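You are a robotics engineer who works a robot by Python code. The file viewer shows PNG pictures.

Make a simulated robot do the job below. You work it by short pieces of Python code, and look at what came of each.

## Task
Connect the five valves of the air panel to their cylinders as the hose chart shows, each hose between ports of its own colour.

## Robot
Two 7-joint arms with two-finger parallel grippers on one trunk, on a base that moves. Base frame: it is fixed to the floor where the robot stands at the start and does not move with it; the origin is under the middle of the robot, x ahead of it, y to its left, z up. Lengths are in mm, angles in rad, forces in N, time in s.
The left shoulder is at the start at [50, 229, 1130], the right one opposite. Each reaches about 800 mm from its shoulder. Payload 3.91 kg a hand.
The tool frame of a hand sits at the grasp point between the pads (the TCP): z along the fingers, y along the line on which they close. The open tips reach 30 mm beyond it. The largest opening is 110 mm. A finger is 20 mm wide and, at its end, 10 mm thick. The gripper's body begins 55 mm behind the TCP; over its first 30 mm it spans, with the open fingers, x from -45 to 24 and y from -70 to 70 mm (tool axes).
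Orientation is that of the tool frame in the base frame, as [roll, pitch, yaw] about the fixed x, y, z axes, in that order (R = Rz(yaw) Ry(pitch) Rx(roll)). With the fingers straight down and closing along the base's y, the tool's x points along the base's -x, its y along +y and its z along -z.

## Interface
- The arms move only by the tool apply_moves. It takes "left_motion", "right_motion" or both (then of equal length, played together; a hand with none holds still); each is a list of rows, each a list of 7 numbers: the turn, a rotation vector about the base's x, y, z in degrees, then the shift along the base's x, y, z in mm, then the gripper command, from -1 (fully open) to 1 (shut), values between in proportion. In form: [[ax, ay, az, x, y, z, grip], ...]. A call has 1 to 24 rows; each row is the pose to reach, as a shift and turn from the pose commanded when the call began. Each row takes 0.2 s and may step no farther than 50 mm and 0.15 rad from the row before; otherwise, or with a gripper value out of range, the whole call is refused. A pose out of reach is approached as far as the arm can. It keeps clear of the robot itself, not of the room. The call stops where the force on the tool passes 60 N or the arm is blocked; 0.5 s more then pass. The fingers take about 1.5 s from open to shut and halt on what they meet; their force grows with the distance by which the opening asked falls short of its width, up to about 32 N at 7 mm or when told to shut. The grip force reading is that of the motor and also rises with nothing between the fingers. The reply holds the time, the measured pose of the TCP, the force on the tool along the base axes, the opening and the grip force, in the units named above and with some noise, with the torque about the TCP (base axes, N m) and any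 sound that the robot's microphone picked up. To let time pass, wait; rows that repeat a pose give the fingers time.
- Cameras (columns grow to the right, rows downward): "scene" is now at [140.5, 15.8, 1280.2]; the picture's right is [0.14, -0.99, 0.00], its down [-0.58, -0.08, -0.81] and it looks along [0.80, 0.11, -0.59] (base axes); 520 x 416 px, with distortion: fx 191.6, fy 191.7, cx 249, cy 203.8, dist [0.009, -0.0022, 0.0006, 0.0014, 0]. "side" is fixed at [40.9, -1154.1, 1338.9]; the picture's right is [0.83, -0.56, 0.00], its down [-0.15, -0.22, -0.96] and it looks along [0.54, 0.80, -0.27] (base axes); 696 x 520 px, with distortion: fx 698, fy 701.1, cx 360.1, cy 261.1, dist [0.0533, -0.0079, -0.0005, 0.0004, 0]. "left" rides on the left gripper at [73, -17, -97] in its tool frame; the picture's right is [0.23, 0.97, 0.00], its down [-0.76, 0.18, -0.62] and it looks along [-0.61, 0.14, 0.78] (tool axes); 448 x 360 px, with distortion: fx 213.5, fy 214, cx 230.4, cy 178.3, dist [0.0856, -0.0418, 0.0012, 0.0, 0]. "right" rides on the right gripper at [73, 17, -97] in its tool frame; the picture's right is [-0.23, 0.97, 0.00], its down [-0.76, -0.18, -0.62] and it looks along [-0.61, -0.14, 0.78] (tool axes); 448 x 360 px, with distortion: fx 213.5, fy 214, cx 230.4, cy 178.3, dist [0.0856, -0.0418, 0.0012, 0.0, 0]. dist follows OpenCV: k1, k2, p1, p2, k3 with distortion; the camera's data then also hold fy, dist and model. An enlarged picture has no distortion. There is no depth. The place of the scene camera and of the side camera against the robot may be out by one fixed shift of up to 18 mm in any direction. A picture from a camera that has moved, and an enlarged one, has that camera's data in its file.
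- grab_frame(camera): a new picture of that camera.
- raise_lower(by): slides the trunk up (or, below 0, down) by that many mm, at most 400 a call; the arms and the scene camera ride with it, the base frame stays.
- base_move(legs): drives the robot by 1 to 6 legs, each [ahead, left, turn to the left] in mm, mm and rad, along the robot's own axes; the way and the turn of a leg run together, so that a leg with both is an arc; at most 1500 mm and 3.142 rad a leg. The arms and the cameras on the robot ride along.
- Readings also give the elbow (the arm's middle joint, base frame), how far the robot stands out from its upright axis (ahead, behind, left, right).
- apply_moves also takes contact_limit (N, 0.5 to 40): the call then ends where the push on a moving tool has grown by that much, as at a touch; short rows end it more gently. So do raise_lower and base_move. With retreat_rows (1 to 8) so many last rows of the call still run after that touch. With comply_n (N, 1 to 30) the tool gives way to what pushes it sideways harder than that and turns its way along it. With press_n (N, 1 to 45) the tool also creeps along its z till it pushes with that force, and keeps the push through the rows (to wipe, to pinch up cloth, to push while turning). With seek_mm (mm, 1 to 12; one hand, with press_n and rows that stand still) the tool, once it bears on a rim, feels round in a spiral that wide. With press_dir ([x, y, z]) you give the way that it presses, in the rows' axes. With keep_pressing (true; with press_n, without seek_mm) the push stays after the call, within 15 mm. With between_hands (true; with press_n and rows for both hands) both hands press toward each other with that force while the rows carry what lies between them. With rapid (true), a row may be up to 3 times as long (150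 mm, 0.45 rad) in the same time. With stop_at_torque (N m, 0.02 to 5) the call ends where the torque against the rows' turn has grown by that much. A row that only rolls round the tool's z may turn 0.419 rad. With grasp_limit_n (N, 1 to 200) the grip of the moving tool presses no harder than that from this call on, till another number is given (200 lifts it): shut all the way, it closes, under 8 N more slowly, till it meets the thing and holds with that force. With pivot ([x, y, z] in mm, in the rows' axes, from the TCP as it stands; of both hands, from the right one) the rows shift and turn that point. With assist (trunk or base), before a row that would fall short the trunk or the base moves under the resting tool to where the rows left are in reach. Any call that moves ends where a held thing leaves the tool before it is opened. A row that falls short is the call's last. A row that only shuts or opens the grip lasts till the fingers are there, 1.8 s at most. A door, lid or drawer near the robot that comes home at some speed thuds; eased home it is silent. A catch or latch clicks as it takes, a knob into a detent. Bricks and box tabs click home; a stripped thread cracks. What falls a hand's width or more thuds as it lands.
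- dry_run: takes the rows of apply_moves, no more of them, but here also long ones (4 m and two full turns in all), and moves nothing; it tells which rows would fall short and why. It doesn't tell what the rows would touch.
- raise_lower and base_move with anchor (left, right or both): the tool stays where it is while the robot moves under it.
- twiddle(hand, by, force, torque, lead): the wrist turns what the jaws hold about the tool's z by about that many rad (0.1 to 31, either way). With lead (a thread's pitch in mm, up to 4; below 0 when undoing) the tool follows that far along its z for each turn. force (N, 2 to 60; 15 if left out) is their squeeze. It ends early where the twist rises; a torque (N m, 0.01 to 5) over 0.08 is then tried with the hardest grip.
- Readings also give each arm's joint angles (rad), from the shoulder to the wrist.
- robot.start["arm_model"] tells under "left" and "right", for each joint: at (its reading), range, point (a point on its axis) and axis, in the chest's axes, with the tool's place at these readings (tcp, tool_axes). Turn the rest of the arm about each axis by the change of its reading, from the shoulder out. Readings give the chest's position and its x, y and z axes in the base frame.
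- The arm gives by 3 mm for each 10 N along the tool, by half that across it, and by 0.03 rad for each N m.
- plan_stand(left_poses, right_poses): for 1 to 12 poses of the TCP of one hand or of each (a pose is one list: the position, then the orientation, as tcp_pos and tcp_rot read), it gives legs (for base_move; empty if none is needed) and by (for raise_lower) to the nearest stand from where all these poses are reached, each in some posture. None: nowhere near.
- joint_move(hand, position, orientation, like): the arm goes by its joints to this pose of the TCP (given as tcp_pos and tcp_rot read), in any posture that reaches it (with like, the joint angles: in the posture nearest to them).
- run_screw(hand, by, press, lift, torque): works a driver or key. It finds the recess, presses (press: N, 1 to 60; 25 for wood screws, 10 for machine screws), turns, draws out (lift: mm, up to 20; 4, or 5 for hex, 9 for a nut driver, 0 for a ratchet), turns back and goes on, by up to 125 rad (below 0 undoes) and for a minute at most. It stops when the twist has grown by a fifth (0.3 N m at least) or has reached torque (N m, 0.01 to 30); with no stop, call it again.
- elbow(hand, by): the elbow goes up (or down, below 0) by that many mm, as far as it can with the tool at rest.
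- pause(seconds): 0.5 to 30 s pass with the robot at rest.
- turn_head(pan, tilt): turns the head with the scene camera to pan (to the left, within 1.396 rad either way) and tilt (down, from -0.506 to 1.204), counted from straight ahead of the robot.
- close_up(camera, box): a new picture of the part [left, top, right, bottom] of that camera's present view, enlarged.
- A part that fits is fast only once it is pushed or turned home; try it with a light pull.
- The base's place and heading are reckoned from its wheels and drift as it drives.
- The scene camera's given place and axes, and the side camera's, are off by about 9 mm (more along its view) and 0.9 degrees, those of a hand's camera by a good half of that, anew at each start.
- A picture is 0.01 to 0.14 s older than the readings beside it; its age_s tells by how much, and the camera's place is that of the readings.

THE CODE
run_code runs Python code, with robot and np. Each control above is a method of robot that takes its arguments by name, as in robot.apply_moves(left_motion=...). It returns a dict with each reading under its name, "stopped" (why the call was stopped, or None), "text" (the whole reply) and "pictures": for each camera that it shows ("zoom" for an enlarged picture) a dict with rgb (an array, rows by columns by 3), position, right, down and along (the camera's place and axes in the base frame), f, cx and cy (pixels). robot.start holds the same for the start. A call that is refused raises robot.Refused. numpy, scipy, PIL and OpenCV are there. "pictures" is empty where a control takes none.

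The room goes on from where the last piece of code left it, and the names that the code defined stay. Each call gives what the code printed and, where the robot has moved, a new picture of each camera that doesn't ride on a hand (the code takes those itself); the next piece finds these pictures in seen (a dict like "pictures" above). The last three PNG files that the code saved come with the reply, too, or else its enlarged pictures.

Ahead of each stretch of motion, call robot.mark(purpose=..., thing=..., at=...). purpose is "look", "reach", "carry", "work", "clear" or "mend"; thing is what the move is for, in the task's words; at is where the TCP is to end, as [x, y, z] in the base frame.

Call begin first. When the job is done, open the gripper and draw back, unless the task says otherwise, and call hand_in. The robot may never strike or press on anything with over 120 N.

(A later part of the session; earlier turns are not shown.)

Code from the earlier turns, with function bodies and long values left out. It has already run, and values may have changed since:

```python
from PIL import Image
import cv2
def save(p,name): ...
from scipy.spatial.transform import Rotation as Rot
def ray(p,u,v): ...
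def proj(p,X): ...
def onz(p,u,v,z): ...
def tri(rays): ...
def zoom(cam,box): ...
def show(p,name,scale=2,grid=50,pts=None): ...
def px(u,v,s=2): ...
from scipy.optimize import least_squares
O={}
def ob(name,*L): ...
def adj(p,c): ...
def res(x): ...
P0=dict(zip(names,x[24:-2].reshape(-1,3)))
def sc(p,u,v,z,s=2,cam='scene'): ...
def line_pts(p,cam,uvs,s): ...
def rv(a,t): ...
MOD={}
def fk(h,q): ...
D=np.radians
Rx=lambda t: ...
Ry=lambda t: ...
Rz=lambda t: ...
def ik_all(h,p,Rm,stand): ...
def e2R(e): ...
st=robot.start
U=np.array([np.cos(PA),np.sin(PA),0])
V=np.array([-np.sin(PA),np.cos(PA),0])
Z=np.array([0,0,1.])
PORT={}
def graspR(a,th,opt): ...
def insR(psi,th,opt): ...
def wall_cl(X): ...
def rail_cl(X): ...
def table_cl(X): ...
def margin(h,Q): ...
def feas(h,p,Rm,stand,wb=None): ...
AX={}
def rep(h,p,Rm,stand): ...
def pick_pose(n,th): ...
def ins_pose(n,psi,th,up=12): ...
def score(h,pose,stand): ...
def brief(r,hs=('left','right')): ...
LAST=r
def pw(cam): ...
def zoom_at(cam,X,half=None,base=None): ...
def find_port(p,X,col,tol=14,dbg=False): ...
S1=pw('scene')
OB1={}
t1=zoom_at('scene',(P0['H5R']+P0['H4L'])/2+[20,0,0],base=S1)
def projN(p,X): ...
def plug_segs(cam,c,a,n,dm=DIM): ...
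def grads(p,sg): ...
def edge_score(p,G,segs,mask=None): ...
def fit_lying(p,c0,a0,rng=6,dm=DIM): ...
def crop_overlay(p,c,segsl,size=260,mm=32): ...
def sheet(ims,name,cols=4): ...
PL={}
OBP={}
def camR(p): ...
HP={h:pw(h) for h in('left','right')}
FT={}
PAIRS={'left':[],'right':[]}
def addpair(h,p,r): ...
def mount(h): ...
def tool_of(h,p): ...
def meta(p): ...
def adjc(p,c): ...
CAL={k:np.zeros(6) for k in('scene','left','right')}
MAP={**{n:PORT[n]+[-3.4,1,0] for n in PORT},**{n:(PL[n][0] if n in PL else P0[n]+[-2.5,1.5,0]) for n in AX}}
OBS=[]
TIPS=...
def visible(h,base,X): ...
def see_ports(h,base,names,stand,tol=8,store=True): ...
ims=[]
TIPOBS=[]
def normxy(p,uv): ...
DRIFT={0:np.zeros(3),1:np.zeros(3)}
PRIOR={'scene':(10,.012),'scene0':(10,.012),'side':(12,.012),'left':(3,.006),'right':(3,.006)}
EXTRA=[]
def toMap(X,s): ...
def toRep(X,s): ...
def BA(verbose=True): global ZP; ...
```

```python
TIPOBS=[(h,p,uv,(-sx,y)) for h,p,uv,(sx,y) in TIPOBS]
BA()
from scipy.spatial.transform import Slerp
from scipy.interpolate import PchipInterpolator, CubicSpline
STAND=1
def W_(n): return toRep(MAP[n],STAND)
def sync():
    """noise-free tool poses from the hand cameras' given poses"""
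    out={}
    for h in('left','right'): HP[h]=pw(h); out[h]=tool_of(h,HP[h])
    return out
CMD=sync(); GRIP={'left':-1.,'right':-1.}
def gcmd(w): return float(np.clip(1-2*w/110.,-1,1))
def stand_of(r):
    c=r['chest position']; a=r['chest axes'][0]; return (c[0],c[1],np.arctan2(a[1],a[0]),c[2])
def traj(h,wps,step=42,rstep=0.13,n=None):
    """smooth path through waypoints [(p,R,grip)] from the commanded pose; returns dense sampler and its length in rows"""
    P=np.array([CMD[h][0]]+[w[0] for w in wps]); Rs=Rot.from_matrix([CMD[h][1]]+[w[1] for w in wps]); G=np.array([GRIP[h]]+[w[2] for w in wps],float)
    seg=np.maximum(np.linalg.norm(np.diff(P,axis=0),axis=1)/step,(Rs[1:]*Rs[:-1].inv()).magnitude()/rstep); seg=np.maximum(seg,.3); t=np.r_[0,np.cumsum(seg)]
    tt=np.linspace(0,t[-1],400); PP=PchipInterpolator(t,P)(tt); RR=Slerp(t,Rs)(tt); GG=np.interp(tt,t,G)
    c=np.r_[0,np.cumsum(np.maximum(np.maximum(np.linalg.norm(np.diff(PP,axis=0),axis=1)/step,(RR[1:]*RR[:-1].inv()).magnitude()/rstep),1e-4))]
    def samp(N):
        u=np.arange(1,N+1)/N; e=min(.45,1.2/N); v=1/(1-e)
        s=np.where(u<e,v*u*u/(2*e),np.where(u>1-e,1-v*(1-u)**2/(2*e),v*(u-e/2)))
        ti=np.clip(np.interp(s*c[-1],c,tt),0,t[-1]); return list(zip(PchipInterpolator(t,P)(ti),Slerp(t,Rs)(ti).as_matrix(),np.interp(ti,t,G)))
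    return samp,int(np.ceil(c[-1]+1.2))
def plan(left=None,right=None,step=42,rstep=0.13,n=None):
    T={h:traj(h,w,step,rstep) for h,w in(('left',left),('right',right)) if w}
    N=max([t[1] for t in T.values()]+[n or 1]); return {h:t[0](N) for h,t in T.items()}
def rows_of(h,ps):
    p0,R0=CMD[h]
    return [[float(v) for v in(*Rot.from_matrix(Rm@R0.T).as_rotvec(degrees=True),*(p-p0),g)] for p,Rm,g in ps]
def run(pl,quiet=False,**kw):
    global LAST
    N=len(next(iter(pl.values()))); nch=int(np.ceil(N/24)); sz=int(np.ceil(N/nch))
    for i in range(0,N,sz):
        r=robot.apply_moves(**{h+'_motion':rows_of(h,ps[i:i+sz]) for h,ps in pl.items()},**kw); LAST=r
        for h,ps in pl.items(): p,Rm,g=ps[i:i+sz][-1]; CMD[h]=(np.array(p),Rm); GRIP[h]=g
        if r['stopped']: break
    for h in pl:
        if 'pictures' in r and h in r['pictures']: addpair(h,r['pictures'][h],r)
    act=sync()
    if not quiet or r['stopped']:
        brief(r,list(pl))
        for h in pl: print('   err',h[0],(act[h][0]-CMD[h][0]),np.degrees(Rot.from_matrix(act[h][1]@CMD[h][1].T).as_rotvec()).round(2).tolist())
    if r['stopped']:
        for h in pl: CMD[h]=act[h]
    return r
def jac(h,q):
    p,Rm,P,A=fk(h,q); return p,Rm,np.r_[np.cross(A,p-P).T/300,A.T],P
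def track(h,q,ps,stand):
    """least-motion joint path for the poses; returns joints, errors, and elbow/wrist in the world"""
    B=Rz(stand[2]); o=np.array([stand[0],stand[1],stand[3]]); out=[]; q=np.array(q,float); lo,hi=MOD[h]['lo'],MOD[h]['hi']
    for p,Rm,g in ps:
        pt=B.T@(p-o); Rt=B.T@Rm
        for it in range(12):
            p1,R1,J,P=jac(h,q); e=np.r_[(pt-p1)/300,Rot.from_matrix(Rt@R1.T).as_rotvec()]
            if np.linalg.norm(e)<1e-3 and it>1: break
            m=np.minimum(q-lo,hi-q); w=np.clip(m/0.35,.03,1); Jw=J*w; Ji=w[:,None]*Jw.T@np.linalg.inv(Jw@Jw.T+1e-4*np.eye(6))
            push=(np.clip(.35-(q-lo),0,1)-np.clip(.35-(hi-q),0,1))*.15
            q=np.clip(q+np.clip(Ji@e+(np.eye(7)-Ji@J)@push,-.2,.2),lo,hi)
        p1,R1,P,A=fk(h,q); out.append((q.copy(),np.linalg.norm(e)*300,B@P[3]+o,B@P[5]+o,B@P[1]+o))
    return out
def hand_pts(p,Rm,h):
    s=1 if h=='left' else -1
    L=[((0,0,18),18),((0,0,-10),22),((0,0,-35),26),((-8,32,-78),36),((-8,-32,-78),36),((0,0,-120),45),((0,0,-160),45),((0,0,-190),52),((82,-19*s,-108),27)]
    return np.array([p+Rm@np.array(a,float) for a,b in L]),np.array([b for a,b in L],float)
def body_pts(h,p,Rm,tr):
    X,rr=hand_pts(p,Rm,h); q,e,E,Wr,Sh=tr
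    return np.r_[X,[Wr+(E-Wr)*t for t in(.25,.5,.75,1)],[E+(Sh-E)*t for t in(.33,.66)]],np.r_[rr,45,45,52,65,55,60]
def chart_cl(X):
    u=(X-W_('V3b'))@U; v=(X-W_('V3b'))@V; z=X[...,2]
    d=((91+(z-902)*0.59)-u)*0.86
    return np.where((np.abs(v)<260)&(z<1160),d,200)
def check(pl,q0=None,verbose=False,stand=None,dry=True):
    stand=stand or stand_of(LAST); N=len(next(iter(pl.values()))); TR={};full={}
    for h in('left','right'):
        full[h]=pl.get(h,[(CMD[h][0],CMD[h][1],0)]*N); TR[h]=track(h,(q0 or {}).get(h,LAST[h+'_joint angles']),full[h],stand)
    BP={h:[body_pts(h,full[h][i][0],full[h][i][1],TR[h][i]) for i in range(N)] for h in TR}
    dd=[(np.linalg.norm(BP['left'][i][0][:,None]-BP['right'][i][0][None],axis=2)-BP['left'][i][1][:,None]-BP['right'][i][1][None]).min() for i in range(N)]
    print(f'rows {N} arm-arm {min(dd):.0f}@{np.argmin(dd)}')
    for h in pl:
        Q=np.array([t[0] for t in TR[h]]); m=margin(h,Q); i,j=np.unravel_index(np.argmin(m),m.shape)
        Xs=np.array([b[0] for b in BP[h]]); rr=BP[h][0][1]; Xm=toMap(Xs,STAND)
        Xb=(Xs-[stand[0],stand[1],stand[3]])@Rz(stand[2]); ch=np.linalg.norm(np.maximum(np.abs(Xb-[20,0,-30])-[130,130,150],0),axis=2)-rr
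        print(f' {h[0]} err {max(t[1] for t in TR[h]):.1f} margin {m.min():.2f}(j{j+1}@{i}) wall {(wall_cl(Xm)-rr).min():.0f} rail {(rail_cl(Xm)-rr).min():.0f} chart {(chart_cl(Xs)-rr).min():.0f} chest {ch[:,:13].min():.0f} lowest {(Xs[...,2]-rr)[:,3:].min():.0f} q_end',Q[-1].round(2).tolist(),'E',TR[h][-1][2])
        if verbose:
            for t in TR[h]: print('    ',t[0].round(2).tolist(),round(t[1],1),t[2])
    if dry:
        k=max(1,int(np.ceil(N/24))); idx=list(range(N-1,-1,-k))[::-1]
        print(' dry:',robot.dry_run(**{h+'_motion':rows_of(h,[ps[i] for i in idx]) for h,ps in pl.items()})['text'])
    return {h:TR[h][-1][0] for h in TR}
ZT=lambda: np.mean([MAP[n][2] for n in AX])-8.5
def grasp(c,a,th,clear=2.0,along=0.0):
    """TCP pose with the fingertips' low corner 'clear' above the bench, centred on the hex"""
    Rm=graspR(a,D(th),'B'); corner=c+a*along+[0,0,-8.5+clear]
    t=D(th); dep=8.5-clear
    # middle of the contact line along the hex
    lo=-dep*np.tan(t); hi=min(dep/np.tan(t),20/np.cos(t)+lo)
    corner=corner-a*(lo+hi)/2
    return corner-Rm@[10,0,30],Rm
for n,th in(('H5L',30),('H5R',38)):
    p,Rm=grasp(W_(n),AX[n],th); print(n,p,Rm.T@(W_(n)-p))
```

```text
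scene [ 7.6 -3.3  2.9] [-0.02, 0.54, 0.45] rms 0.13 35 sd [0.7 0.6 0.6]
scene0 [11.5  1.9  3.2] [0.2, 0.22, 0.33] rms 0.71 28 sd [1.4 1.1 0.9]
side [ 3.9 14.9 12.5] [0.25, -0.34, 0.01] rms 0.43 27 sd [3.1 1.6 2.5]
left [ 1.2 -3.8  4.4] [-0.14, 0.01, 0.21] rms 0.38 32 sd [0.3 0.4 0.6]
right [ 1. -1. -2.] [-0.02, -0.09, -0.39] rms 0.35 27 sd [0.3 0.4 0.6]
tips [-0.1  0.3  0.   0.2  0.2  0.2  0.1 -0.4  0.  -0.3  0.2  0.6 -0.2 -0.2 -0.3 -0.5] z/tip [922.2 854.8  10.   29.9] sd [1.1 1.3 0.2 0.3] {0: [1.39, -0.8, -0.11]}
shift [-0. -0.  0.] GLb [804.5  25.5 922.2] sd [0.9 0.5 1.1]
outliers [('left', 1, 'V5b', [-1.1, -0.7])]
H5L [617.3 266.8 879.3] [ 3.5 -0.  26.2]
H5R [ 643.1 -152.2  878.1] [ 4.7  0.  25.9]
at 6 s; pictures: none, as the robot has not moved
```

```python
stand=stand_of(LAST)
pL,RL=grasp(W_('H5L'),AX['H5L'],30); pR,RR_=grasp(W_('H5R'),AX['H5R'],38)
hovL=pL+[0,0,130]
Q,E=feas('left',hovL,RL,stand,1)
for q,e in zip(Q,E): print(q.round(2).tolist(),e,margin('left',q).min().round(2))
def jpath(h,q0,q1,n=12):
    B=Rz(stand[2]); o=np.array([stand[0],stand[1],stand[3]])
    for t in np.linspace(0,1,n):
        q=np.array(q0)*(1-t)+np.array(q1)*t; p,Rm,P,A=fk(h,q); print((B@p+o),'W',B@P[5]+o,'E',B@P[3]+o,'z',(B@Rm)[:,2].round(2).tolist())
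k=np.argmin(np.abs(Q[:,2]+2.0)); qL=Q[k]; print(qL.round(2).tolist()); jpath('left',LAST['left_joint angles'],qL)
```

```text
[1.37, 1.17, -1.6, 2.21, -2.03, 1.9, -0.55] [ 444.3  410.2 1215.6] 0.11
[1.56, 1.16, -1.82, 2.21, -1.98, 1.83, -0.51] [ 449.7  409.2 1237.9] 0.18
[1.74, 1.13, -2.02, 2.21, -1.94, 1.75, -0.48] [ 455.3  406.3 1260. ] 0.25
[1.89, 1.09, -2.2, 2.21, -1.9, 1.68, -0.45] [ 461.2  401.4 1281.6] 0.3
[2.01, 1.04, -2.35, 2.21, -1.86, 1.6, -0.43] [ 467.2  394.6 1302.7] 0.22
[2.11, 0.99, -2.47, 2.21, -1.82, 1.53, -0.41] [ 473.4  385.9 1323.1] 0.09
[-1.03, 2.15, 0.67, 2.21, -1.82, 1.53, -0.41] [ 473.4  385.9 1323.1] 0.12
[-0.96, 2.22, 0.56, 2.21, -1.79, 1.45, -0.39] [ 479.6  375.4 1342.6] 0.2
[-0.9, 2.28, 0.48, 2.21, -1.75, 1.37, -0.37] [ 485.9  363.2 1361. ] 0.26
[-0.85, 2.35, 0.4, 2.21, -1.72, 1.29, -0.36] [ 492.1  349.4 1378.3] 0.21
[-0.81, 2.42, 0.33, 2.21, -1.68, 1.22, -0.35] [ 498.3  334.1 1394.3] 0.14
[-0.78, 2.5, 0.27, 2.21, -1.65, 1.14, -0.34] [ 504.4  317.4 1408.8] 0.07
[1.74, 1.13, -2.02, 2.21, -1.94, 1.75, -0.48]
[ 596.1   65.2 1242.9] W [ 596.    65.4 1432.9] E [ 545.2  334.2 1308.2] z [0.0, -0.0, -1.0]
[ 673.2   31.3 1237.1] W [ 608.    69.8 1411.4] E [ 539.   341.9 1303.8] z [0.34, -0.2, -0.92]
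[ 742.4   11.7 1259.9] W [ 618.5   75.6 1389. ] E [ 532.3  349.4 1299.4] z [0.65, -0.34, -0.68]
[ 782.3   -3.8 1298.3] W [ 627.4   82.9 1365.9] E [ 525.3  356.7 1294.9] z [0.82, -0.46, -0.36]
[ 784.8  -24.  1330.3] W [ 634.4   91.5 1342.2] E [ 517.9  363.8 1290.4] z [0.79, -0.61, -0.06]
[ 755.6  -48.4 1333.6] W [ 639.5  101.2 1318.1] E [ 510.1  370.7 1286. ] z [0.61, -0.79, 0.08]
[ 709.7  -65.8 1296.2] W [ 642.5  111.9 1293.7] E [ 501.9  377.3 1281.5] z [0.35, -0.94, 0.01]
[ 664.4  -59.7 1222.3] W [ 643.2  123.2 1269.2] E [ 493.4  383.7 1277. ] z [0.11, -0.96, -0.25]
[ 632.1  -17.3 1131.8] W [ 641.7  135.1 1244.9] E [ 484.4  389.8 1272.7] z [-0.05, -0.8, -0.6]
[ 617.2   62.1 1052.2] W [ 637.7  147.3 1220.7] E [ 475.1  395.7 1268.3] z [-0.11, -0.45, -0.89]
[ 615.5  164.6 1007.8] W [ 631.5  159.7 1197. ] E [ 465.4  401.1 1264.1] z [-0.08, 0.03, -1.0]
[ 617.2  266.7 1009.4] W [ 622.8  171.9 1173.9] E [ 455.4  406.3 1260. ] z [-0.03, 0.5, -0.87]
at 6 s; pictures: none, as the robot has not moved
```

```python
def R2e(Rm): return Rot.from_matrix(Rm).as_euler('xyz').tolist()
robot.mark(purpose='reach',thing='blue hose for V5 to GAUGE LIFT',at=pL.round().tolist())
try:
    r=robot.joint_move(hand='left',position=hovL.tolist(),orientation=R2e(RL),like=[1.98,1.05,-2.3,2.21,-1.87,1.62,-0.44]); LAST=r; brief(r)
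    act=sync(); CMD['left']=(hovL,RL); print(act['left'][0]-hovL); addpair('left',HP['left'],r)
except robot.Refused as e: print('refused',e)
```

```text
t 11.4 stopped: None | base [288.7, -108.3, 0.06] chest [288.3, -107.9, 1246.1]
  l [618.1, 265.8, 1009.7] F [0.0, 0.2, 0.3] w 110.1 g 0.1 q [1.96, 1.06, -2.29, 2.2, -1.88, 1.63, -0.44] E [468.2, 395.7, 1294.3]
  r [671.9, -266.4, 1331.2] F [0.1, -0.2, 0.0] w 110.1 g 0.2 q [2.16, 0.72, -1.42, 1.72, -1.01, 2.01, -1.98] E [564.2, -512.0, 1384.8]
[ 0.  -0.8 -0.5]
at 11 s; pictures: scene, side
```

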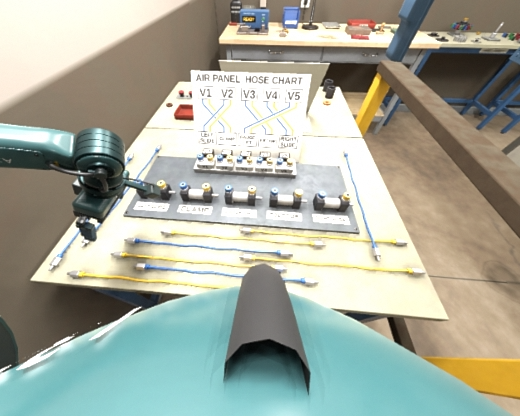

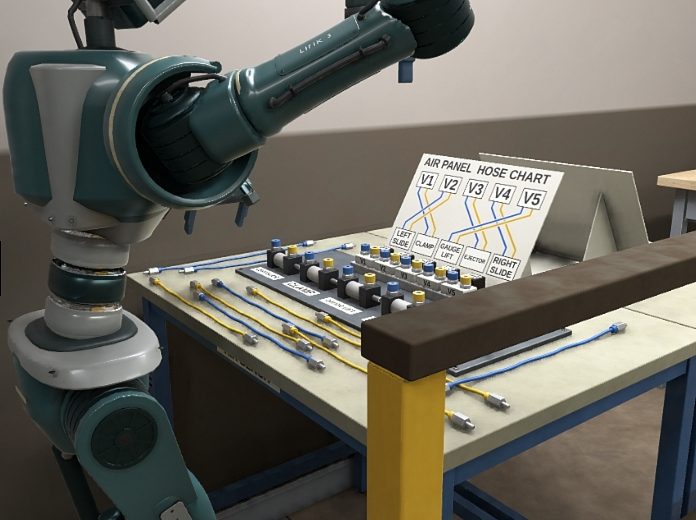

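```python
def see_plugs(h,names,store=True,rng=4,sig=.3,sz=220):
    base=HP[h]; out={}; ims=[]
    for n in names:
        X=W_(n)
        if not visible(h,base,X): continue
        d=np.linalg.norm(X-base['position']); z=zoom_at(h,X,half=max(37,213*42/d),base=adjc(base,CAL[h])); zc=adjc(z,CAL[h])
        c,a=fit_lying(zc,X,AX[n],rng=rng); out[n]=(c,a); print(' ',h[0],n,'d',(c-X)[:2],'yaw',np.degrees(np.arctan2(np.cross(AX[n],a)[2],AX[n]@a)).round(1))
        if store: OBS.append((h,STAND,meta(z),projN(zc,[c])[0],n,sig))
        ims.append(crop_overlay(zc,c,plug_segs(zc['position'],c,a,Z),sz))
    return out,ims
def see_ports(h,names,tol=8,store=True,sig=.2):
    out={}; base=HP[h]
    for n in names:
        X=W_(n)
        if not visible(h,base,X): continue
        d=np.linalg.norm(X-base['position']); z=zoom_at(h,X,half=max(37,213*30/d),base=adjc(base,CAL[h])); zc=adjc(z,CAL[h]); uv=find_port(zc,X,n[-1],tol=tol)
        if uv is not None:
            out[n]=onz(zc,*uv,X[2])
            if store: OBS.append((h,STAND,meta(z),uv,n,sig))
    print(' ',h[0],'ports',{n:(v-W_(n))[:2].round(1).tolist() for n,v in out.items()})
    return out
o,ims=see_plugs('left',['H5L','H3L','H2L','H6L','H1L','H9N','H10N']); see_ports('left',['LSb','LSy','CLb'])
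sheet(ims,'a.png',4); Image.fromarray(HP['left']['rgb']).resize((896,720)).save('b.png')
BA()
pL,RL=grasp(W_('H5L'),AX['H5L'],30); pR,RR_=grasp(W_('H5R'),AX['H5R'],38)
pl=plan(left=[(pL+[0,0,45],RL,gcmd(36))],right=[(pR+[0,-20,160],RR_,gcmd(50)),(pR+[0,0,45],RR_,gcmd(32))]); check(pl,verbose=True)
```

```text
l H5L d [-0.9  2.4] yaw 0.5
  l H3L d [-1.3  2.1] yaw -0.3
  l H1L d [-1.5  2.4] yaw -0.1
  l H9N d [-0.9  2.7] yaw 0.2
  l H10N d [-0.6  2.5] yaw -0.5
  l ports {'LSb': [-1.1, 2.9]}
scene [ 7.9 -3.2  1.2] [0.01, 0.44, 0.36] rms 0.12 35 sd [0.6 0.6 0.4]
scene0 [11.4  1.5  1.9] [0.23, 0.14, 0.3] rms 0.74 28 sd [1.3 1.  0.7]
side [ 5.2 14.3 10.7] [0.26, -0.4, -0.03] rms 0.43 27 sd [2.6 1.4 1.7]
left [ 1.2 -3.7  2.7] [-0.16, 0.15, 0.14] rms 0.36 38 sd [0.3 0.4 0.3]
right [ 0.7 -0.7 -3.3] [-0.07, 0.01, -0.46] rms 0.37 27 sd [0.4 0.4 0.5]
tips [ 0.   0.6  0.1  0.5 -0.8  0.5 -1.  -0.2  0.4 -0.5  0.6  0.4 -0.5 -0.2 -0.7 -0.4] z/tip [922.8 855.1  10.1  29.7] sd [0.6 0.6 0.2 0.3] {0: [0.39, -1.21, -0.05]}
shift [-0.2  1.   0.7] GLb [804.1  26.4 922.8] sd [0.5 0.4 0.6]
outliers [('left', 1, 'V5b', [-1.2, -0.6])]
rows 17 arm-arm 105@16
 l err 0.0 margin 0.29(j3@0) wall 57 rail 700 chart 135 chest 187 lowest 950 q_end [1.65, 1.02, -2.24, 2.09, -2.07, 1.52, -0.37] E [ 485.6  389.4 1247.3]
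     [1.94, 1.07, -2.28, 2.2, -1.89, 1.63, -0.44] 0.0 [ 464.5  397.2 1292.4]
     [1.92, 1.07, -2.27, 2.2, -1.9, 1.63, -0.44] 0.0 [ 465.7  397.1 1289. ]
     [1.9, 1.07, -2.27, 2.19, -1.92, 1.62, -0.43] 0.0 [ 467.   397.  1285.8]
     [1.87, 1.07, -2.26, 2.19, -1.93, 1.62, -0.43] 0.0 [ 468.3  396.7 1282.7]
     [1.85, 1.07, -2.26, 2.18, -1.94, 1.61, -0.42] 0.0 [ 469.6  396.4 1279.7]
     [1.83, 1.06, -2.26, 2.18, -1.96, 1.6, -0.42] 0.0 [ 471.   396.  1276.8]
     [1.82, 1.06, -2.26, 2.17, -1.97, 1.59, -0.41] 0.0 [ 472.3  395.6 1273.9]
     [1.8, 1.06, -2.25, 2.16, -1.98, 1.59, -0.41] 0.0 [ 473.7  395.1 1271.1]
     [1.78, 1.05, -2.25, 2.16, -1.99, 1.58, -0.4] 0.0 [ 475.1  394.6 1268.3]
     [1.76, 1.05, -2.25, 2.15, -2.0, 1.57, -0.4] 0.0 [ 476.6  394.  1265.5]
     [1.74, 1.04, -2.25, 2.14, -2.02, 1.56, -0.39] 0.0 [ 478.   393.4 1262.7]
     [1.72, 1.04, -2.25, 2.13, -2.03, 1.55, -0.39] 0.0 [ 479.4  392.7 1259.9]
     [1.71, 1.04, -2.25, 2.13, -2.04, 1.55, -0.38] 0.0 [ 480.9  392.  1257.1]
     [1.69, 1.03, -2.24, 2.12, -2.05, 1.54, -0.38] 0.0 [ 482.3  391.3 1254.4]
     [1.67, 1.03, -2.24, 2.11, -2.06, 1.53, -0.37] 0.0 [ 483.7  390.5 1251.6]
     [1.66, 1.02, -2.24, 2.1, -2.07, 1.52, -0.37] 0.0 [ 485.1  389.7 1248.8]
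     [1.65, 1.02, -2.24, 2.09, -2.07, 1.52, -0.37] 0.0 [ 485.6  389.4 1247.3]
 r err 0.2 margin 0.13(j6@0) wall 512 rail 224 chart 135 chest 108 lowest 931 q_end [1.75, -0.17, -2.34, 1.63, -1.33, 1.44, 0.06] E [ 647.9 -248.1 1285.1]
     [2.36, 0.72, -1.68, 1.74, -0.93, 1.87, -2.01] 0.2 [ 537.5 -513.  1418.7]
     [2.4, 0.7, -1.73, 1.8, -0.94, 1.83, -1.87] 0.1 [ 533.8 -508.2 1427.4]
     [2.42, 0.67, -1.77, 1.85, -0.97, 1.79, -1.72] 0.0 [ 532.7 -501.6 1434.6]
     [2.44, 0.64, -1.81, 1.91, -0.99, 1.75, -1.56] 0.0 [ 533.7 -492.8 1441.2]
     [2.44, 0.6, -1.86, 1.95, -1.02, 1.71, -1.4] 0.0 [ 536.8 -481.3 1447.2]
     [2.44, 0.54, -1.9, 1.99, -1.04, 1.67, -1.23] 0.0 [ 542.1 -466.6 1452.4]
     [2.43, 0.48, -1.94, 2.03, -1.07, 1.63, -1.06] 0.0 [ 549.3 -448.3 1456.6]
     [2.41, 0.4, -1.99, 2.04, -1.09, 1.59, -0.88] 0.0 [ 558.4 -426.2 1458.8]
     [2.38, 0.32, -2.04, 2.05, -1.1, 1.56, -0.71] 0.0 [ 568.9 -400.9 1457.8]
     [2.34, 0.23, -2.09, 2.03, -1.12, 1.52, -0.55] 0.0 [ 580.3 -373.1 1452.8]
     [2.29, 0.13, -2.14, 2.0, -1.12, 1.49, -0.39] 0.0 [ 591.9 -344.1 1442.9]
     [2.23, 0.04, -2.2, 1.95, -1.12, 1.47, -0.25] 0.0 [ 602.8 -315.3 1428.1]
     [2.16, -0.05, -2.25, 1.89, -1.11, 1.45, -0.12] 0.0 [ 612.8 -288.2 1408.3]
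     [2.07, -0.12, -2.29, 1.81, -1.13, 1.43, -0.02] 0.0 [ 623.4 -266.9 1381.2]
     [1.95, -0.16, -2.33, 1.75, -1.2, 1.41, 0.02] 0.1 [ 635.1 -254.4 1345.9]
     [1.82, -0.18, -2.35, 1.67, -1.28, 1.41, 0.05] 0.1 [ 644.  -247.1 1306.1]
     [1.75, -0.17, -2.34, 1.63, -1.33, 1.44, 0.06] 0.1 [ 647.9 -248.1 1285.1]
 dry: every row is in reach
at 11 s; pictures: scene, side, a.png, b.png
```

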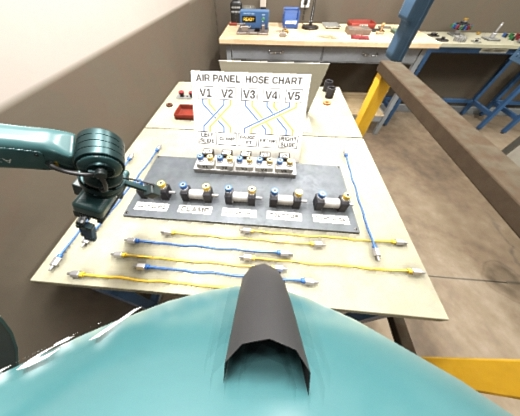

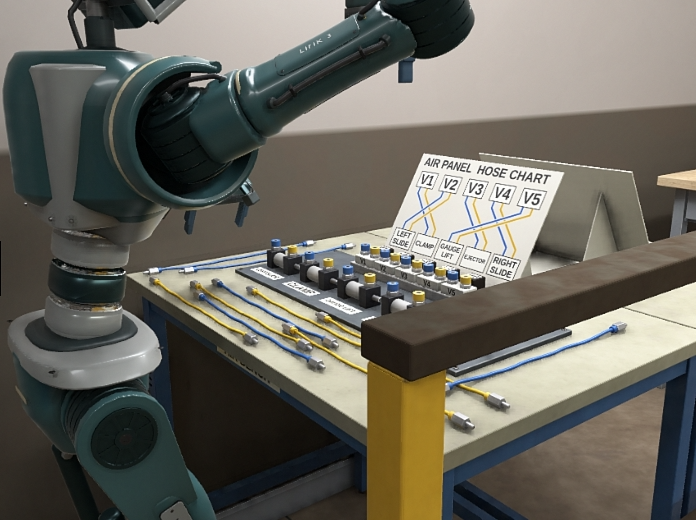

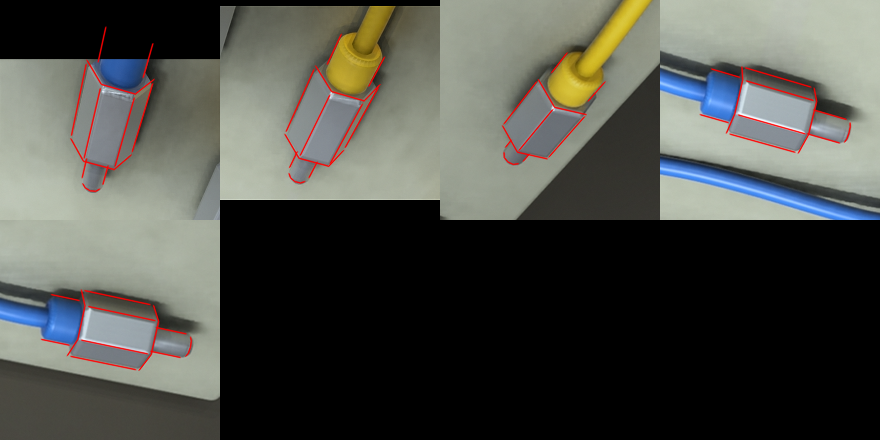

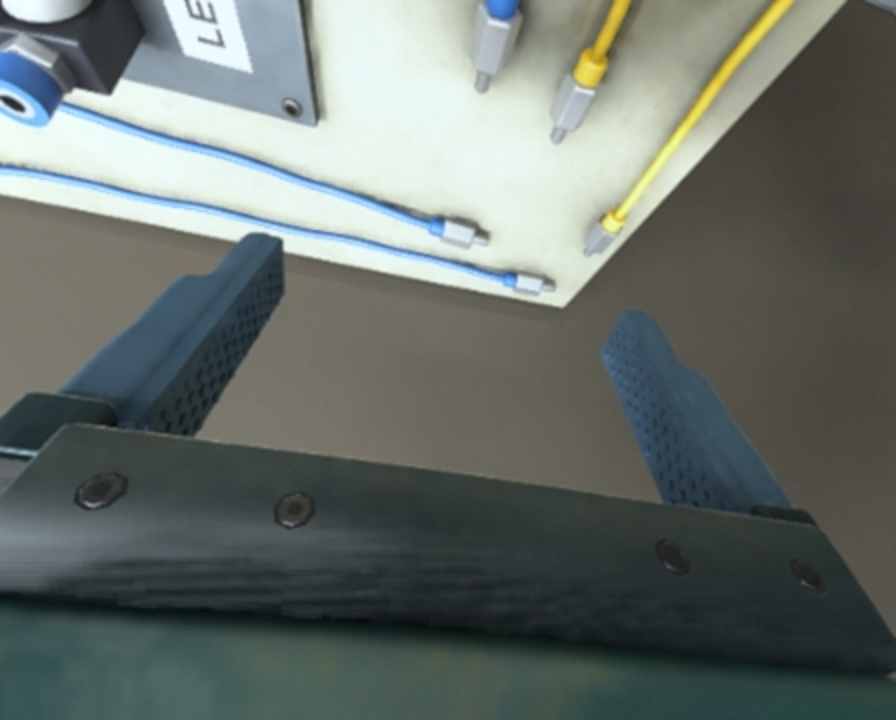

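```python
robot.mark(purpose='reach',thing='blue hose for V5 to GAUGE LIFT',at=pR.round().tolist())
r=run(pl)
for h in HP: addpair(h,HP[h],r)
o1,i1=see_plugs('left',['H5L','H3L','H9N']); o2,i2=see_plugs('right',['H5R','H3R','H6R','H2R','H8N','H4R','H7R']); see_ports('left',['LSb','LSy']); see_ports('right',['RSb','RSy','EJy'])
sheet(i1+i2,'a.png',5); Image.fromarray(np.hstack([HP[h]['rgb'] for h in HP])).resize((1344,540)).save('b.png')
```

```text
t 15.4 stopped: None | base [288.7, -108.4, 0.06] chest [286.9, -106.6, 1242.6]
  l [616.0, 268.8, 924.7] F [0.3, 0.5, 0.1] w 35.7 g 0.0 q [1.62, 1.03, -2.19, 2.1, -2.07, 1.55, -0.38] E [481.9, 390.7, 1237.3]
  r [642.2, -150.2, 923.5] F [-0.3, 0.5, 0.0] w 31.8 g 0.1 q [1.7, -0.13, -2.27, 1.63, -1.39, 1.51, 0.07] E [653.0, -261.1, 1266.9]
   ["left joints allow a turn about the tool's z of: [2.618, -3.491]", "right joints allow a turn about the tool's z of: [2.967, -2.967]"]
   err l [ 0.6 -0.2  0.2] [0.15, 0.09, 0.15]
   err r [ 0.5  1.1 -0.7] [-0.01, 0.13, -0.28]
  l H5L d [-0.1  1.5] yaw -0.4
  l H3L d [-0.4  1.5] yaw -0.0
  l H9N d [ 0.3 -0.3] yaw 3.5
  r H5R d [-0.8 -1.2] yaw 0.6
  r H3R d [-1.8 -1.6] yaw 0.1
  r H6R d [-4.4 12.8] yaw 1.3
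  r H2R d [-2.5 -2.4] yaw 0.1
  r H8N d [-4.3  4.1] yaw 2.2
  r H4R d [-1.6 -5.9] yaw 1.0
  r H7R d [1. 3.] yaw 3.7
  l ports {}
  r ports {}
at 15 s; pictures: scene, side, a.png, b.png
```

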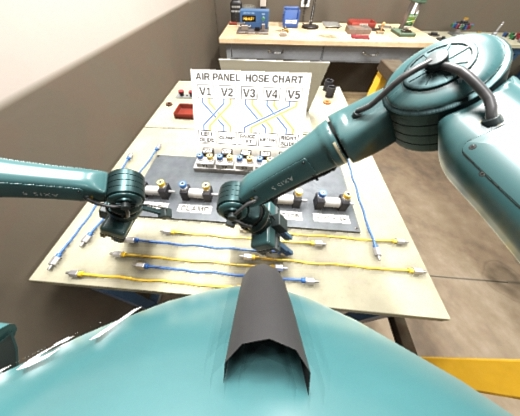

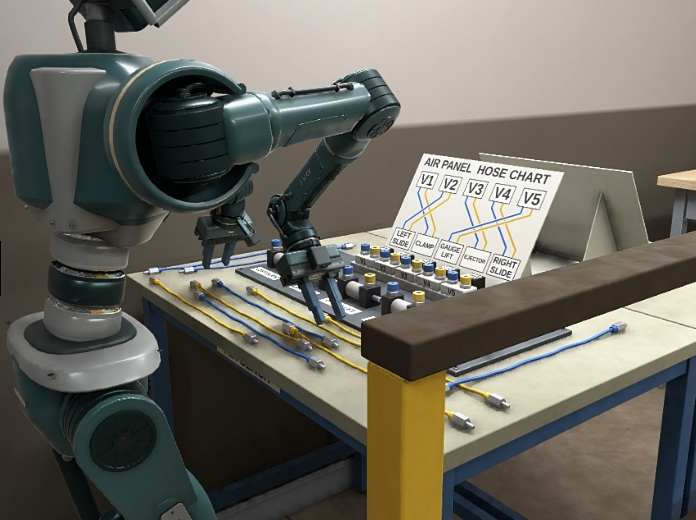

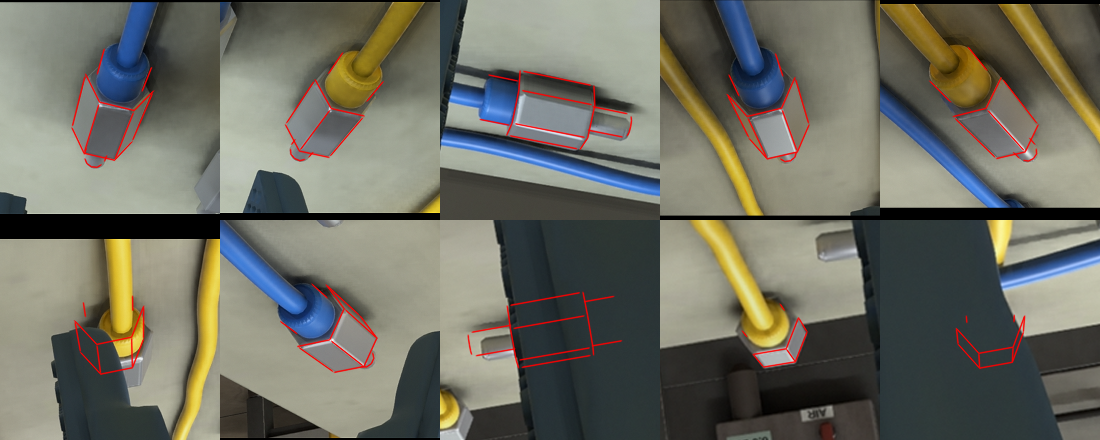

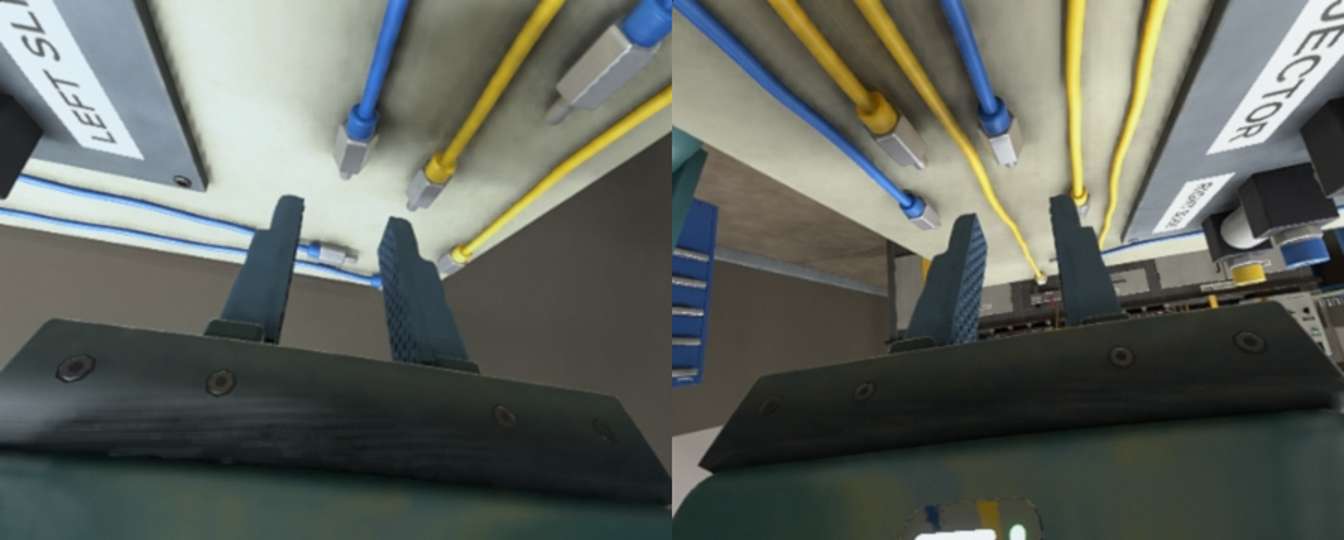

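```python
tail=OBS[-10:]; del OBS[-10:]
OBS+= [o for o in tail if (o[0],o[4]) in {('left','H5L'),('left','H3L'),('right','H5R'),('right','H3R'),('right','H2R')}]
BA()
ims=[]
for h in HP:
    T,Rt=tool_of(h,HP[h]); w=LAST[h+'_gripper_width']/2
    z=zoom_at(h,T+Rt@[0,0,22],half=50,base=adjc(HP[h],CAL[h])); FT[h,2]=z; zc=adjc(z,CAL[h])
    im=z['rgb'].astype(float); im=(255*(im/255)**0.6).astype(np.uint8).copy(); im=cv2.resize(im,None,fx=1.5,fy=1.5,interpolation=cv2.INTER_CUBIC)
    for s in(-1,1):
        pts=(projN(zc,[T+Rt@[a,w*s+c*s,b] for a,b,c in[(-10,5,0),(-10,30,0),(10,30,0),(10,5,0),(10,30,0),(10,30,10),(10,5,10)]])+.5)*1.5-.5
        cv2.polylines(im,[(pts*16).astype(np.int32)],False,(255,0,0),1,cv2.LINE_AA,4); print(h,s,pts[1:3].round(1).tolist())
    ims.append(im)
sheet(ims,'a.png',2)
```

```text
scene [ 7.2 -3.3  1.2] [-0.02, 0.5, 0.42] rms 0.14 35 sd [0.5 0.6 0.3]
scene0 [11.1  1.4  1.6] [0.21, 0.19, 0.33] rms 0.72 28 sd [1.3 1.  0.6]
side [ 3.1 13.7 12.2] [0.25, -0.36, -0.0] rms 0.44 27 sd [2.4 1.4 1.6]
left [ 1.5 -3.5  2.6] [-0.13, 0.07, 0.2] rms 0.38 40 sd [0.3 0.3 0.2]
right [ 0.8 -0.6 -3.3] [0.02, -0.02, -0.41] rms 0.32 30 sd [0.3 0.4 0.4]
tips [ 0.1  0.7  0.2  0.5 -1.   0.4 -1.1 -0.3  0.1 -0.3  0.4  0.6 -0.9 -0.  -1.  -0.3] z/tip [923.6 856.1  10.1  29.8] sd [0.4 0.4 0.2 0.3] {0: [1.22, -0.95, -0.09]}
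shift [-0.9 -0.4  0.7] GLb [803.3  26.1 923.6] sd [0.3 0.3 0.4]
outliers [('left', 1, 'V5b', [-1.1, -0.7])]
left -1 [[144.0, 274.1], [173.3, 99.5]]
left 1 [[480.9, 337.0], [538.3, 174.2]]
right -1 [[217.6, 332.5], [163.3, 173.5]]
right 1 [[505.8, 278.8], [474.7, 110.2]]
at 15 s; pictures: a.png
```

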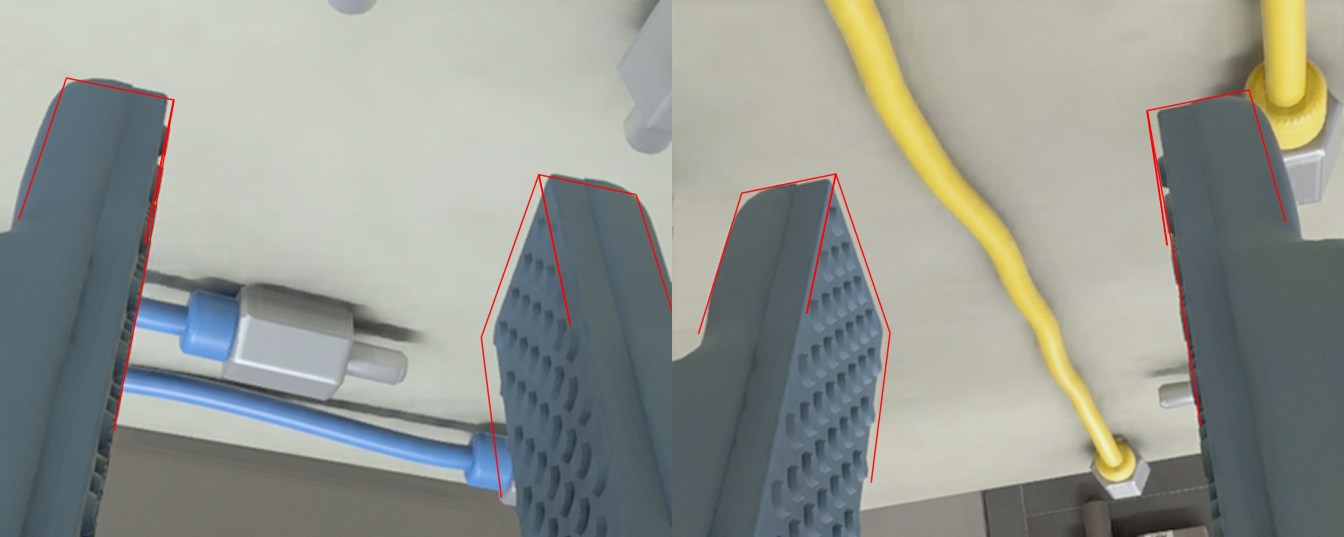

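```python
TIPOBS=[(h,p,uv,(sx,np.sign(y)*56.0)) for h,p,uv,(sx,y) in TIPOBS]
for h,s,sx,u,v in [('left',-1,1,168,96),('left',1,1,551,175),('left',1,-1,494,327),('right',-1,1,160,179),('right',-1,-1,210,333),('right',1,1,485,111)]:
    TIPOBS.append((h,meta(FT[h,2]),np.array(px(u,v,1.5)),(sx,s*({'left':36,'right':32}[h]/2+1))))
BA()
def ortho(p,c,ex,ey,w,h,z,k=5):
    """top view on the plane z, centred on c; ex to the right, ey up; k px per mm"""
    gu,gv=np.meshgrid((np.arange(w*k)-w*k/2)/k,(h*k/2-np.arange(h*k))/k); X=np.array([c[0],c[1],z])+gu[...,None]*ex+gv[...,None]*ey
    uv=projN(p,X.reshape(-1,3)).reshape(h*k,w*k,2).astype(np.float32); im=cv2.remap(p['rgb'],uv[...,0],uv[...,1],cv2.INTER_CUBIC)
    for t in range(-(w//20)*10,w//2+1,10): cv2.line(im,(int(w*k/2+t*k),0),(int(w*k/2+t*k),h*k),(255,0,0) if t else (0,0,255),1)
    cv2.line(im,(0,h*k//2),(w*k,h*k//2),(0,0,255),1)
    return im
zt=ZT(); print('table',zt)
ims=[]
for n in('H5R','H4L','H7L','H6R'):
    src=adjc(t1,CAL['scene']) if n!='H6R' else None
    if src is None:
        src=dict(OBP['H6R']); m=[o for o in OBS if o[0]=='scene' and o[1]==1 and o[4]=='H6R'][0][2]; src.update(m); src=adjc(src,CAL['scene'])
    ims.append(ortho(src,W_(n),U,V,64,80,zt+3))
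sheet(ims,'a.png',4)
```

```text
scene [ 7.1 -3.2  0.7] [-0.01, 0.54, 0.45] rms 0.14 35 sd [0.5 0.5 0.3]
scene0 [11.   1.4  1.4] [0.22, 0.23, 0.34] rms 0.73 28 sd [1.3 1.  0.6]
side [ 3.  13.7 10.2] [0.25, -0.32, 0.01] rms 0.45 27 sd [2.4 1.4 1.6]
left [ 1.3 -3.5  2.3] [-0.13, 0.07, 0.24] rms 0.38 40 sd [0.2 0.3 0.2]
right [ 0.9 -0.6 -4.1] [0.0, -0.1, -0.39] rms 0.34 30 sd [0.2 0.3 0.4]
tips [-0.5  0.5 -0.4  0.  -0.1  0.4 -0.1 -0.6 -0.2 -0.1 -0.2  0.5 -0.1 -0.2 -0.2 -0.7 -0.3  0.1  0.   0.1 -0.1  1.1 -0.5 -0.3 -0.   0.1  0.1 -0.2] z/tip [923.4 855.9  10.   30.2] sd [0.4 0.4 0.2 0.3] {0: [0.79, -0.7, -0.1]}
shift [ 0.2 -0.3 -0.2] GLb [803.5  25.9 923.4] sd [0.3 0.3 0.4]
outliers [('left', 1, 'V5b', [-1.2, -0.6])]
table 847.3749481779198
at 15 s; pictures: a.png
```

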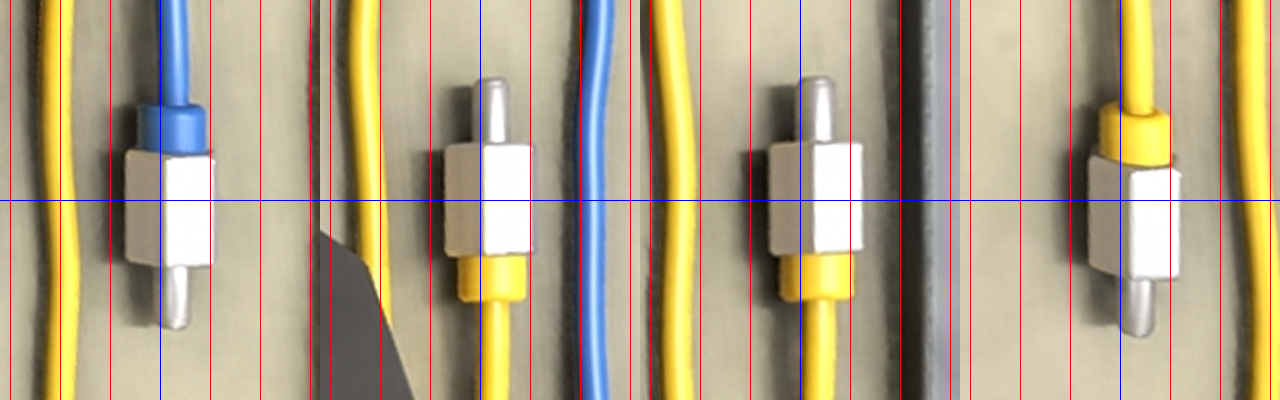

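```python
def bias(h):
    a=tool_of(h,HP[h]); return a[0]-CMD[h][0]
bL,bR=bias('left'),bias('right')
pL,RL=grasp(W_('H5L'),AX['H5L'],30); pR,RR_=grasp(W_('H5R'),AX['H5R'],38); pL=pL-bL; pR=pR-bR
L_=[(pL+[0,0,z],RL,gcmd(w)) for z,w in[(32,33),(18,30),(8,28),(4,28),(2,28),(0,28),(0,28)]]
R_=[(pR+[0,0,z]+U*u,RR_,gcmd(w)) for z,u,w in[(32,0,28),(18,0,25),(8,0,24),(5,.5,24),(4.3,5,24),(1.5,5.5,24),(0,5.5,24)]]
r=run({'left':L_,'right':R_},contact_limit=7)
def handshots(name,half=60,scale=1.5,at=(0,0,24)):
    ims=[];out={}
    for h in('left','right'):
        T,Rt=tool_of(h,HP[h]); z=zoom_at(h,T+Rt@at,half=half,base=adjc(HP[h],CAL[h])); out[h]=z; ims.append(cv2.resize(z['rgb'],(672,538),interpolation=cv2.INTER_CUBIC))
    sheet(ims,name,2); return out
hs=handshots('a.png')
```

```text
t 18.4 stopped: stopped in row 7 (right hand): the force on the tool changed by as much as was asked; the commanded pose now lies on the row's line, as far along as the tool got | base [288.7, -108.4, 0.06] chest [286.6, -106.3, 1231.2]
  l [616.0, 268.9, 881.3] F [0.1, 0.4, -0.1] w 28.3 g 0.0 q [1.54, 0.99, -2.21, 2.04, -2.13, 1.49, -0.34] E [493.0, 386.2, 1215.5]
  r [645.8, -152.5, 885.0] F [-0.4, 0.0, 2.7] w 24.3 g 0.4 q [1.58, -0.1, -2.25, 1.57, -1.5, 1.56, 0.07] E [652.4, -270.0, 1221.6]
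   ["left joints allow a turn about the tool's z of: [2.793, -3.491]", "right joints allow a turn about the tool's z of: [2.967, -2.967]", "stopped in row 7 (right hand): the force on the tool changed by as much as was asked; the commanded pose now lies on the row's line, as far along as the tool got"]
   err l [-1.5 -0.3  1.1] [0.18, -0.08, 0.13]
   err r [-0.5  1.1  5. ] [-0.14, 0.14, -0.05]
at 18 s; pictures: scene, side, a.png
```

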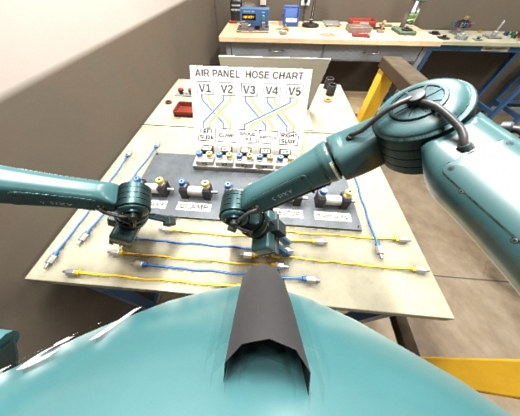

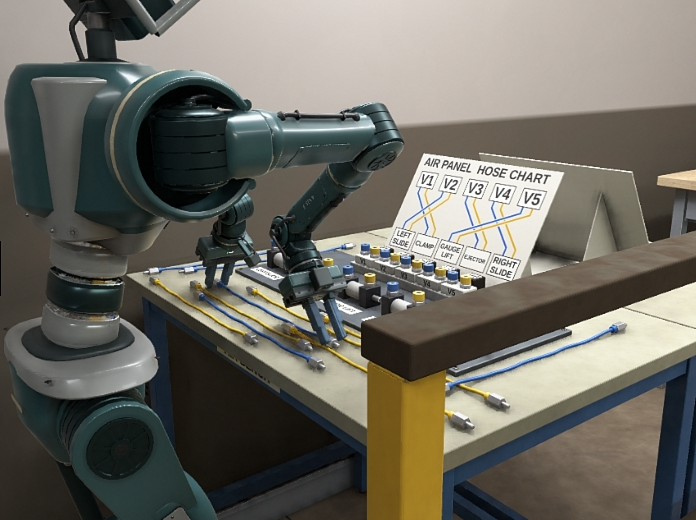

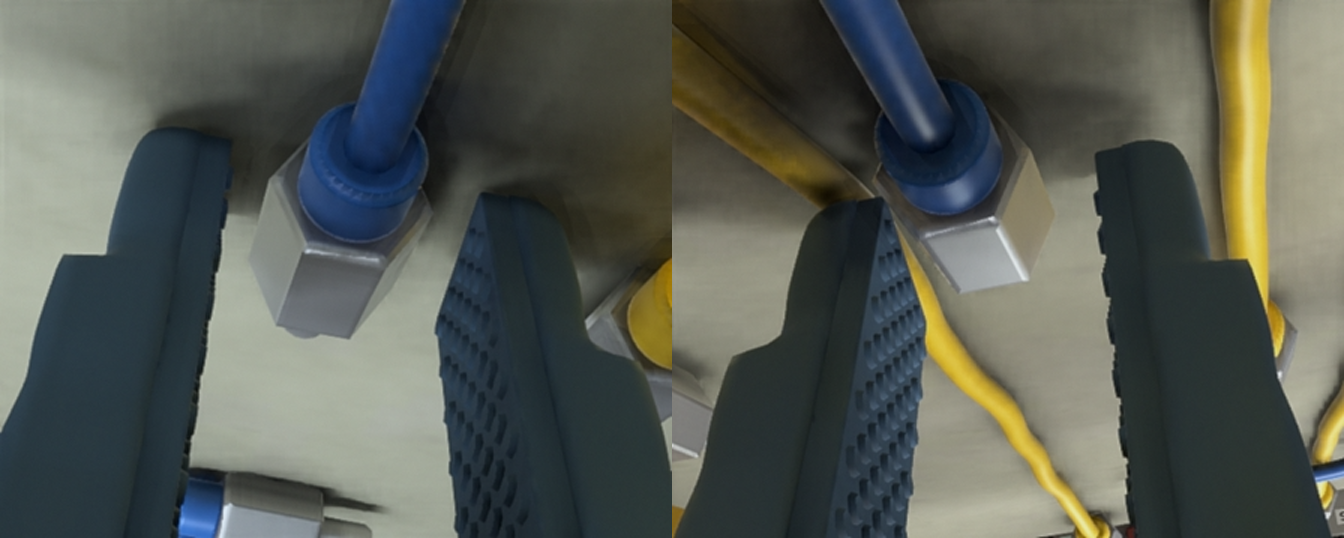

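```python
ims=[]
for h,n in(('left','H5L'),('right','H5R')):
    zc=adjc(hs[h],CAL[h]); T,Rt=tool_of(h,HP[h]); c,a=fit_lying(zc,W_(n),AX[n],rng=6)
    print(h,'moved',c-W_(n),'yaw',np.degrees(np.arctan2(np.cross(AX[n],a)[2],AX[n]@a)).round(1),'in tool',Rt.T@(c-T),'corner z-table',(T+Rt@[10,0,30])[2]-ZT())
    ims.append(crop_overlay(zc,c,plug_segs(zc['position'],c,a,Z),500,26))
sheet(ims,'a.png',2)
z=zoom('side',[275,300,391,387]); show(z,'b.png',1.5)
print(LAST['text'])
```

```text
left moved [-1.5  1.3  0. ] yaw -0.2 in tool [ 2.7 -0.6 27.9] corner z-table 2.975431391734901
right moved [ 1.6 -1.   0. ] yaw 1.6 in tool [ 7.3 -3.1 30.8] corner z-table 7.396606246010606
clock: 18.4
left_tcp_pos: [616.0, 268.9, 881.3]
left_tcp_rot: [-3.141, 0.525, -1.513]
left_wrist_force: [0.1, 0.4, -0.1]
left_torque: [-0.03, -0.03, 0.02]
left_gripper_width: 28.3
left_grasp_force: 0.0
left_joint angles: [1.545, 0.988, -2.211, 2.037, -2.126, 1.487, -0.342]
left_elbow: [493.0, 386.2, 1215.5]
right_tcp_pos: [645.8, -152.5, 885.0]
right_tcp_rot: [-3.141, 0.666, 1.635]
right_wrist_force: [-0.4, 0.0, 2.7]
right_torque: [-0.02, 0.08, 0.0]
right_gripper_width: 24.3
right_grasp_force: 0.4
right_joint angles: [1.583, -0.098, -2.248, 1.571, -1.499, 1.557, 0.066]
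right_elbow: [652.4, -270.0, 1221.6]
left joints allow a turn about the tool's z of: [2.793, -3.491]
right joints allow a turn about the tool's z of: [2.967, -2.967]
trunk travel left (down, up): [-451.0, 52.0]
robot x, y, heading: [288.7, -108.4, 0.06]
stands out: [414.0, 295.0, 551.0, 295.0]
chest position: [286.6, -106.3, 1231.2]
chest axes: [[0.9983, 0.059, 0.0002], [-0.059, 0.9983, 0.0], [-0.0002, 0.0, 1.0]]
head pan, tilt: [0.101, 0.918]
stopped in row 7 (right hand): the force on the tool changed by as much as was asked; the commanded pose now lies on the row's line, as far along as the tool got
at 18 s; pictures: a.png, b.png
```

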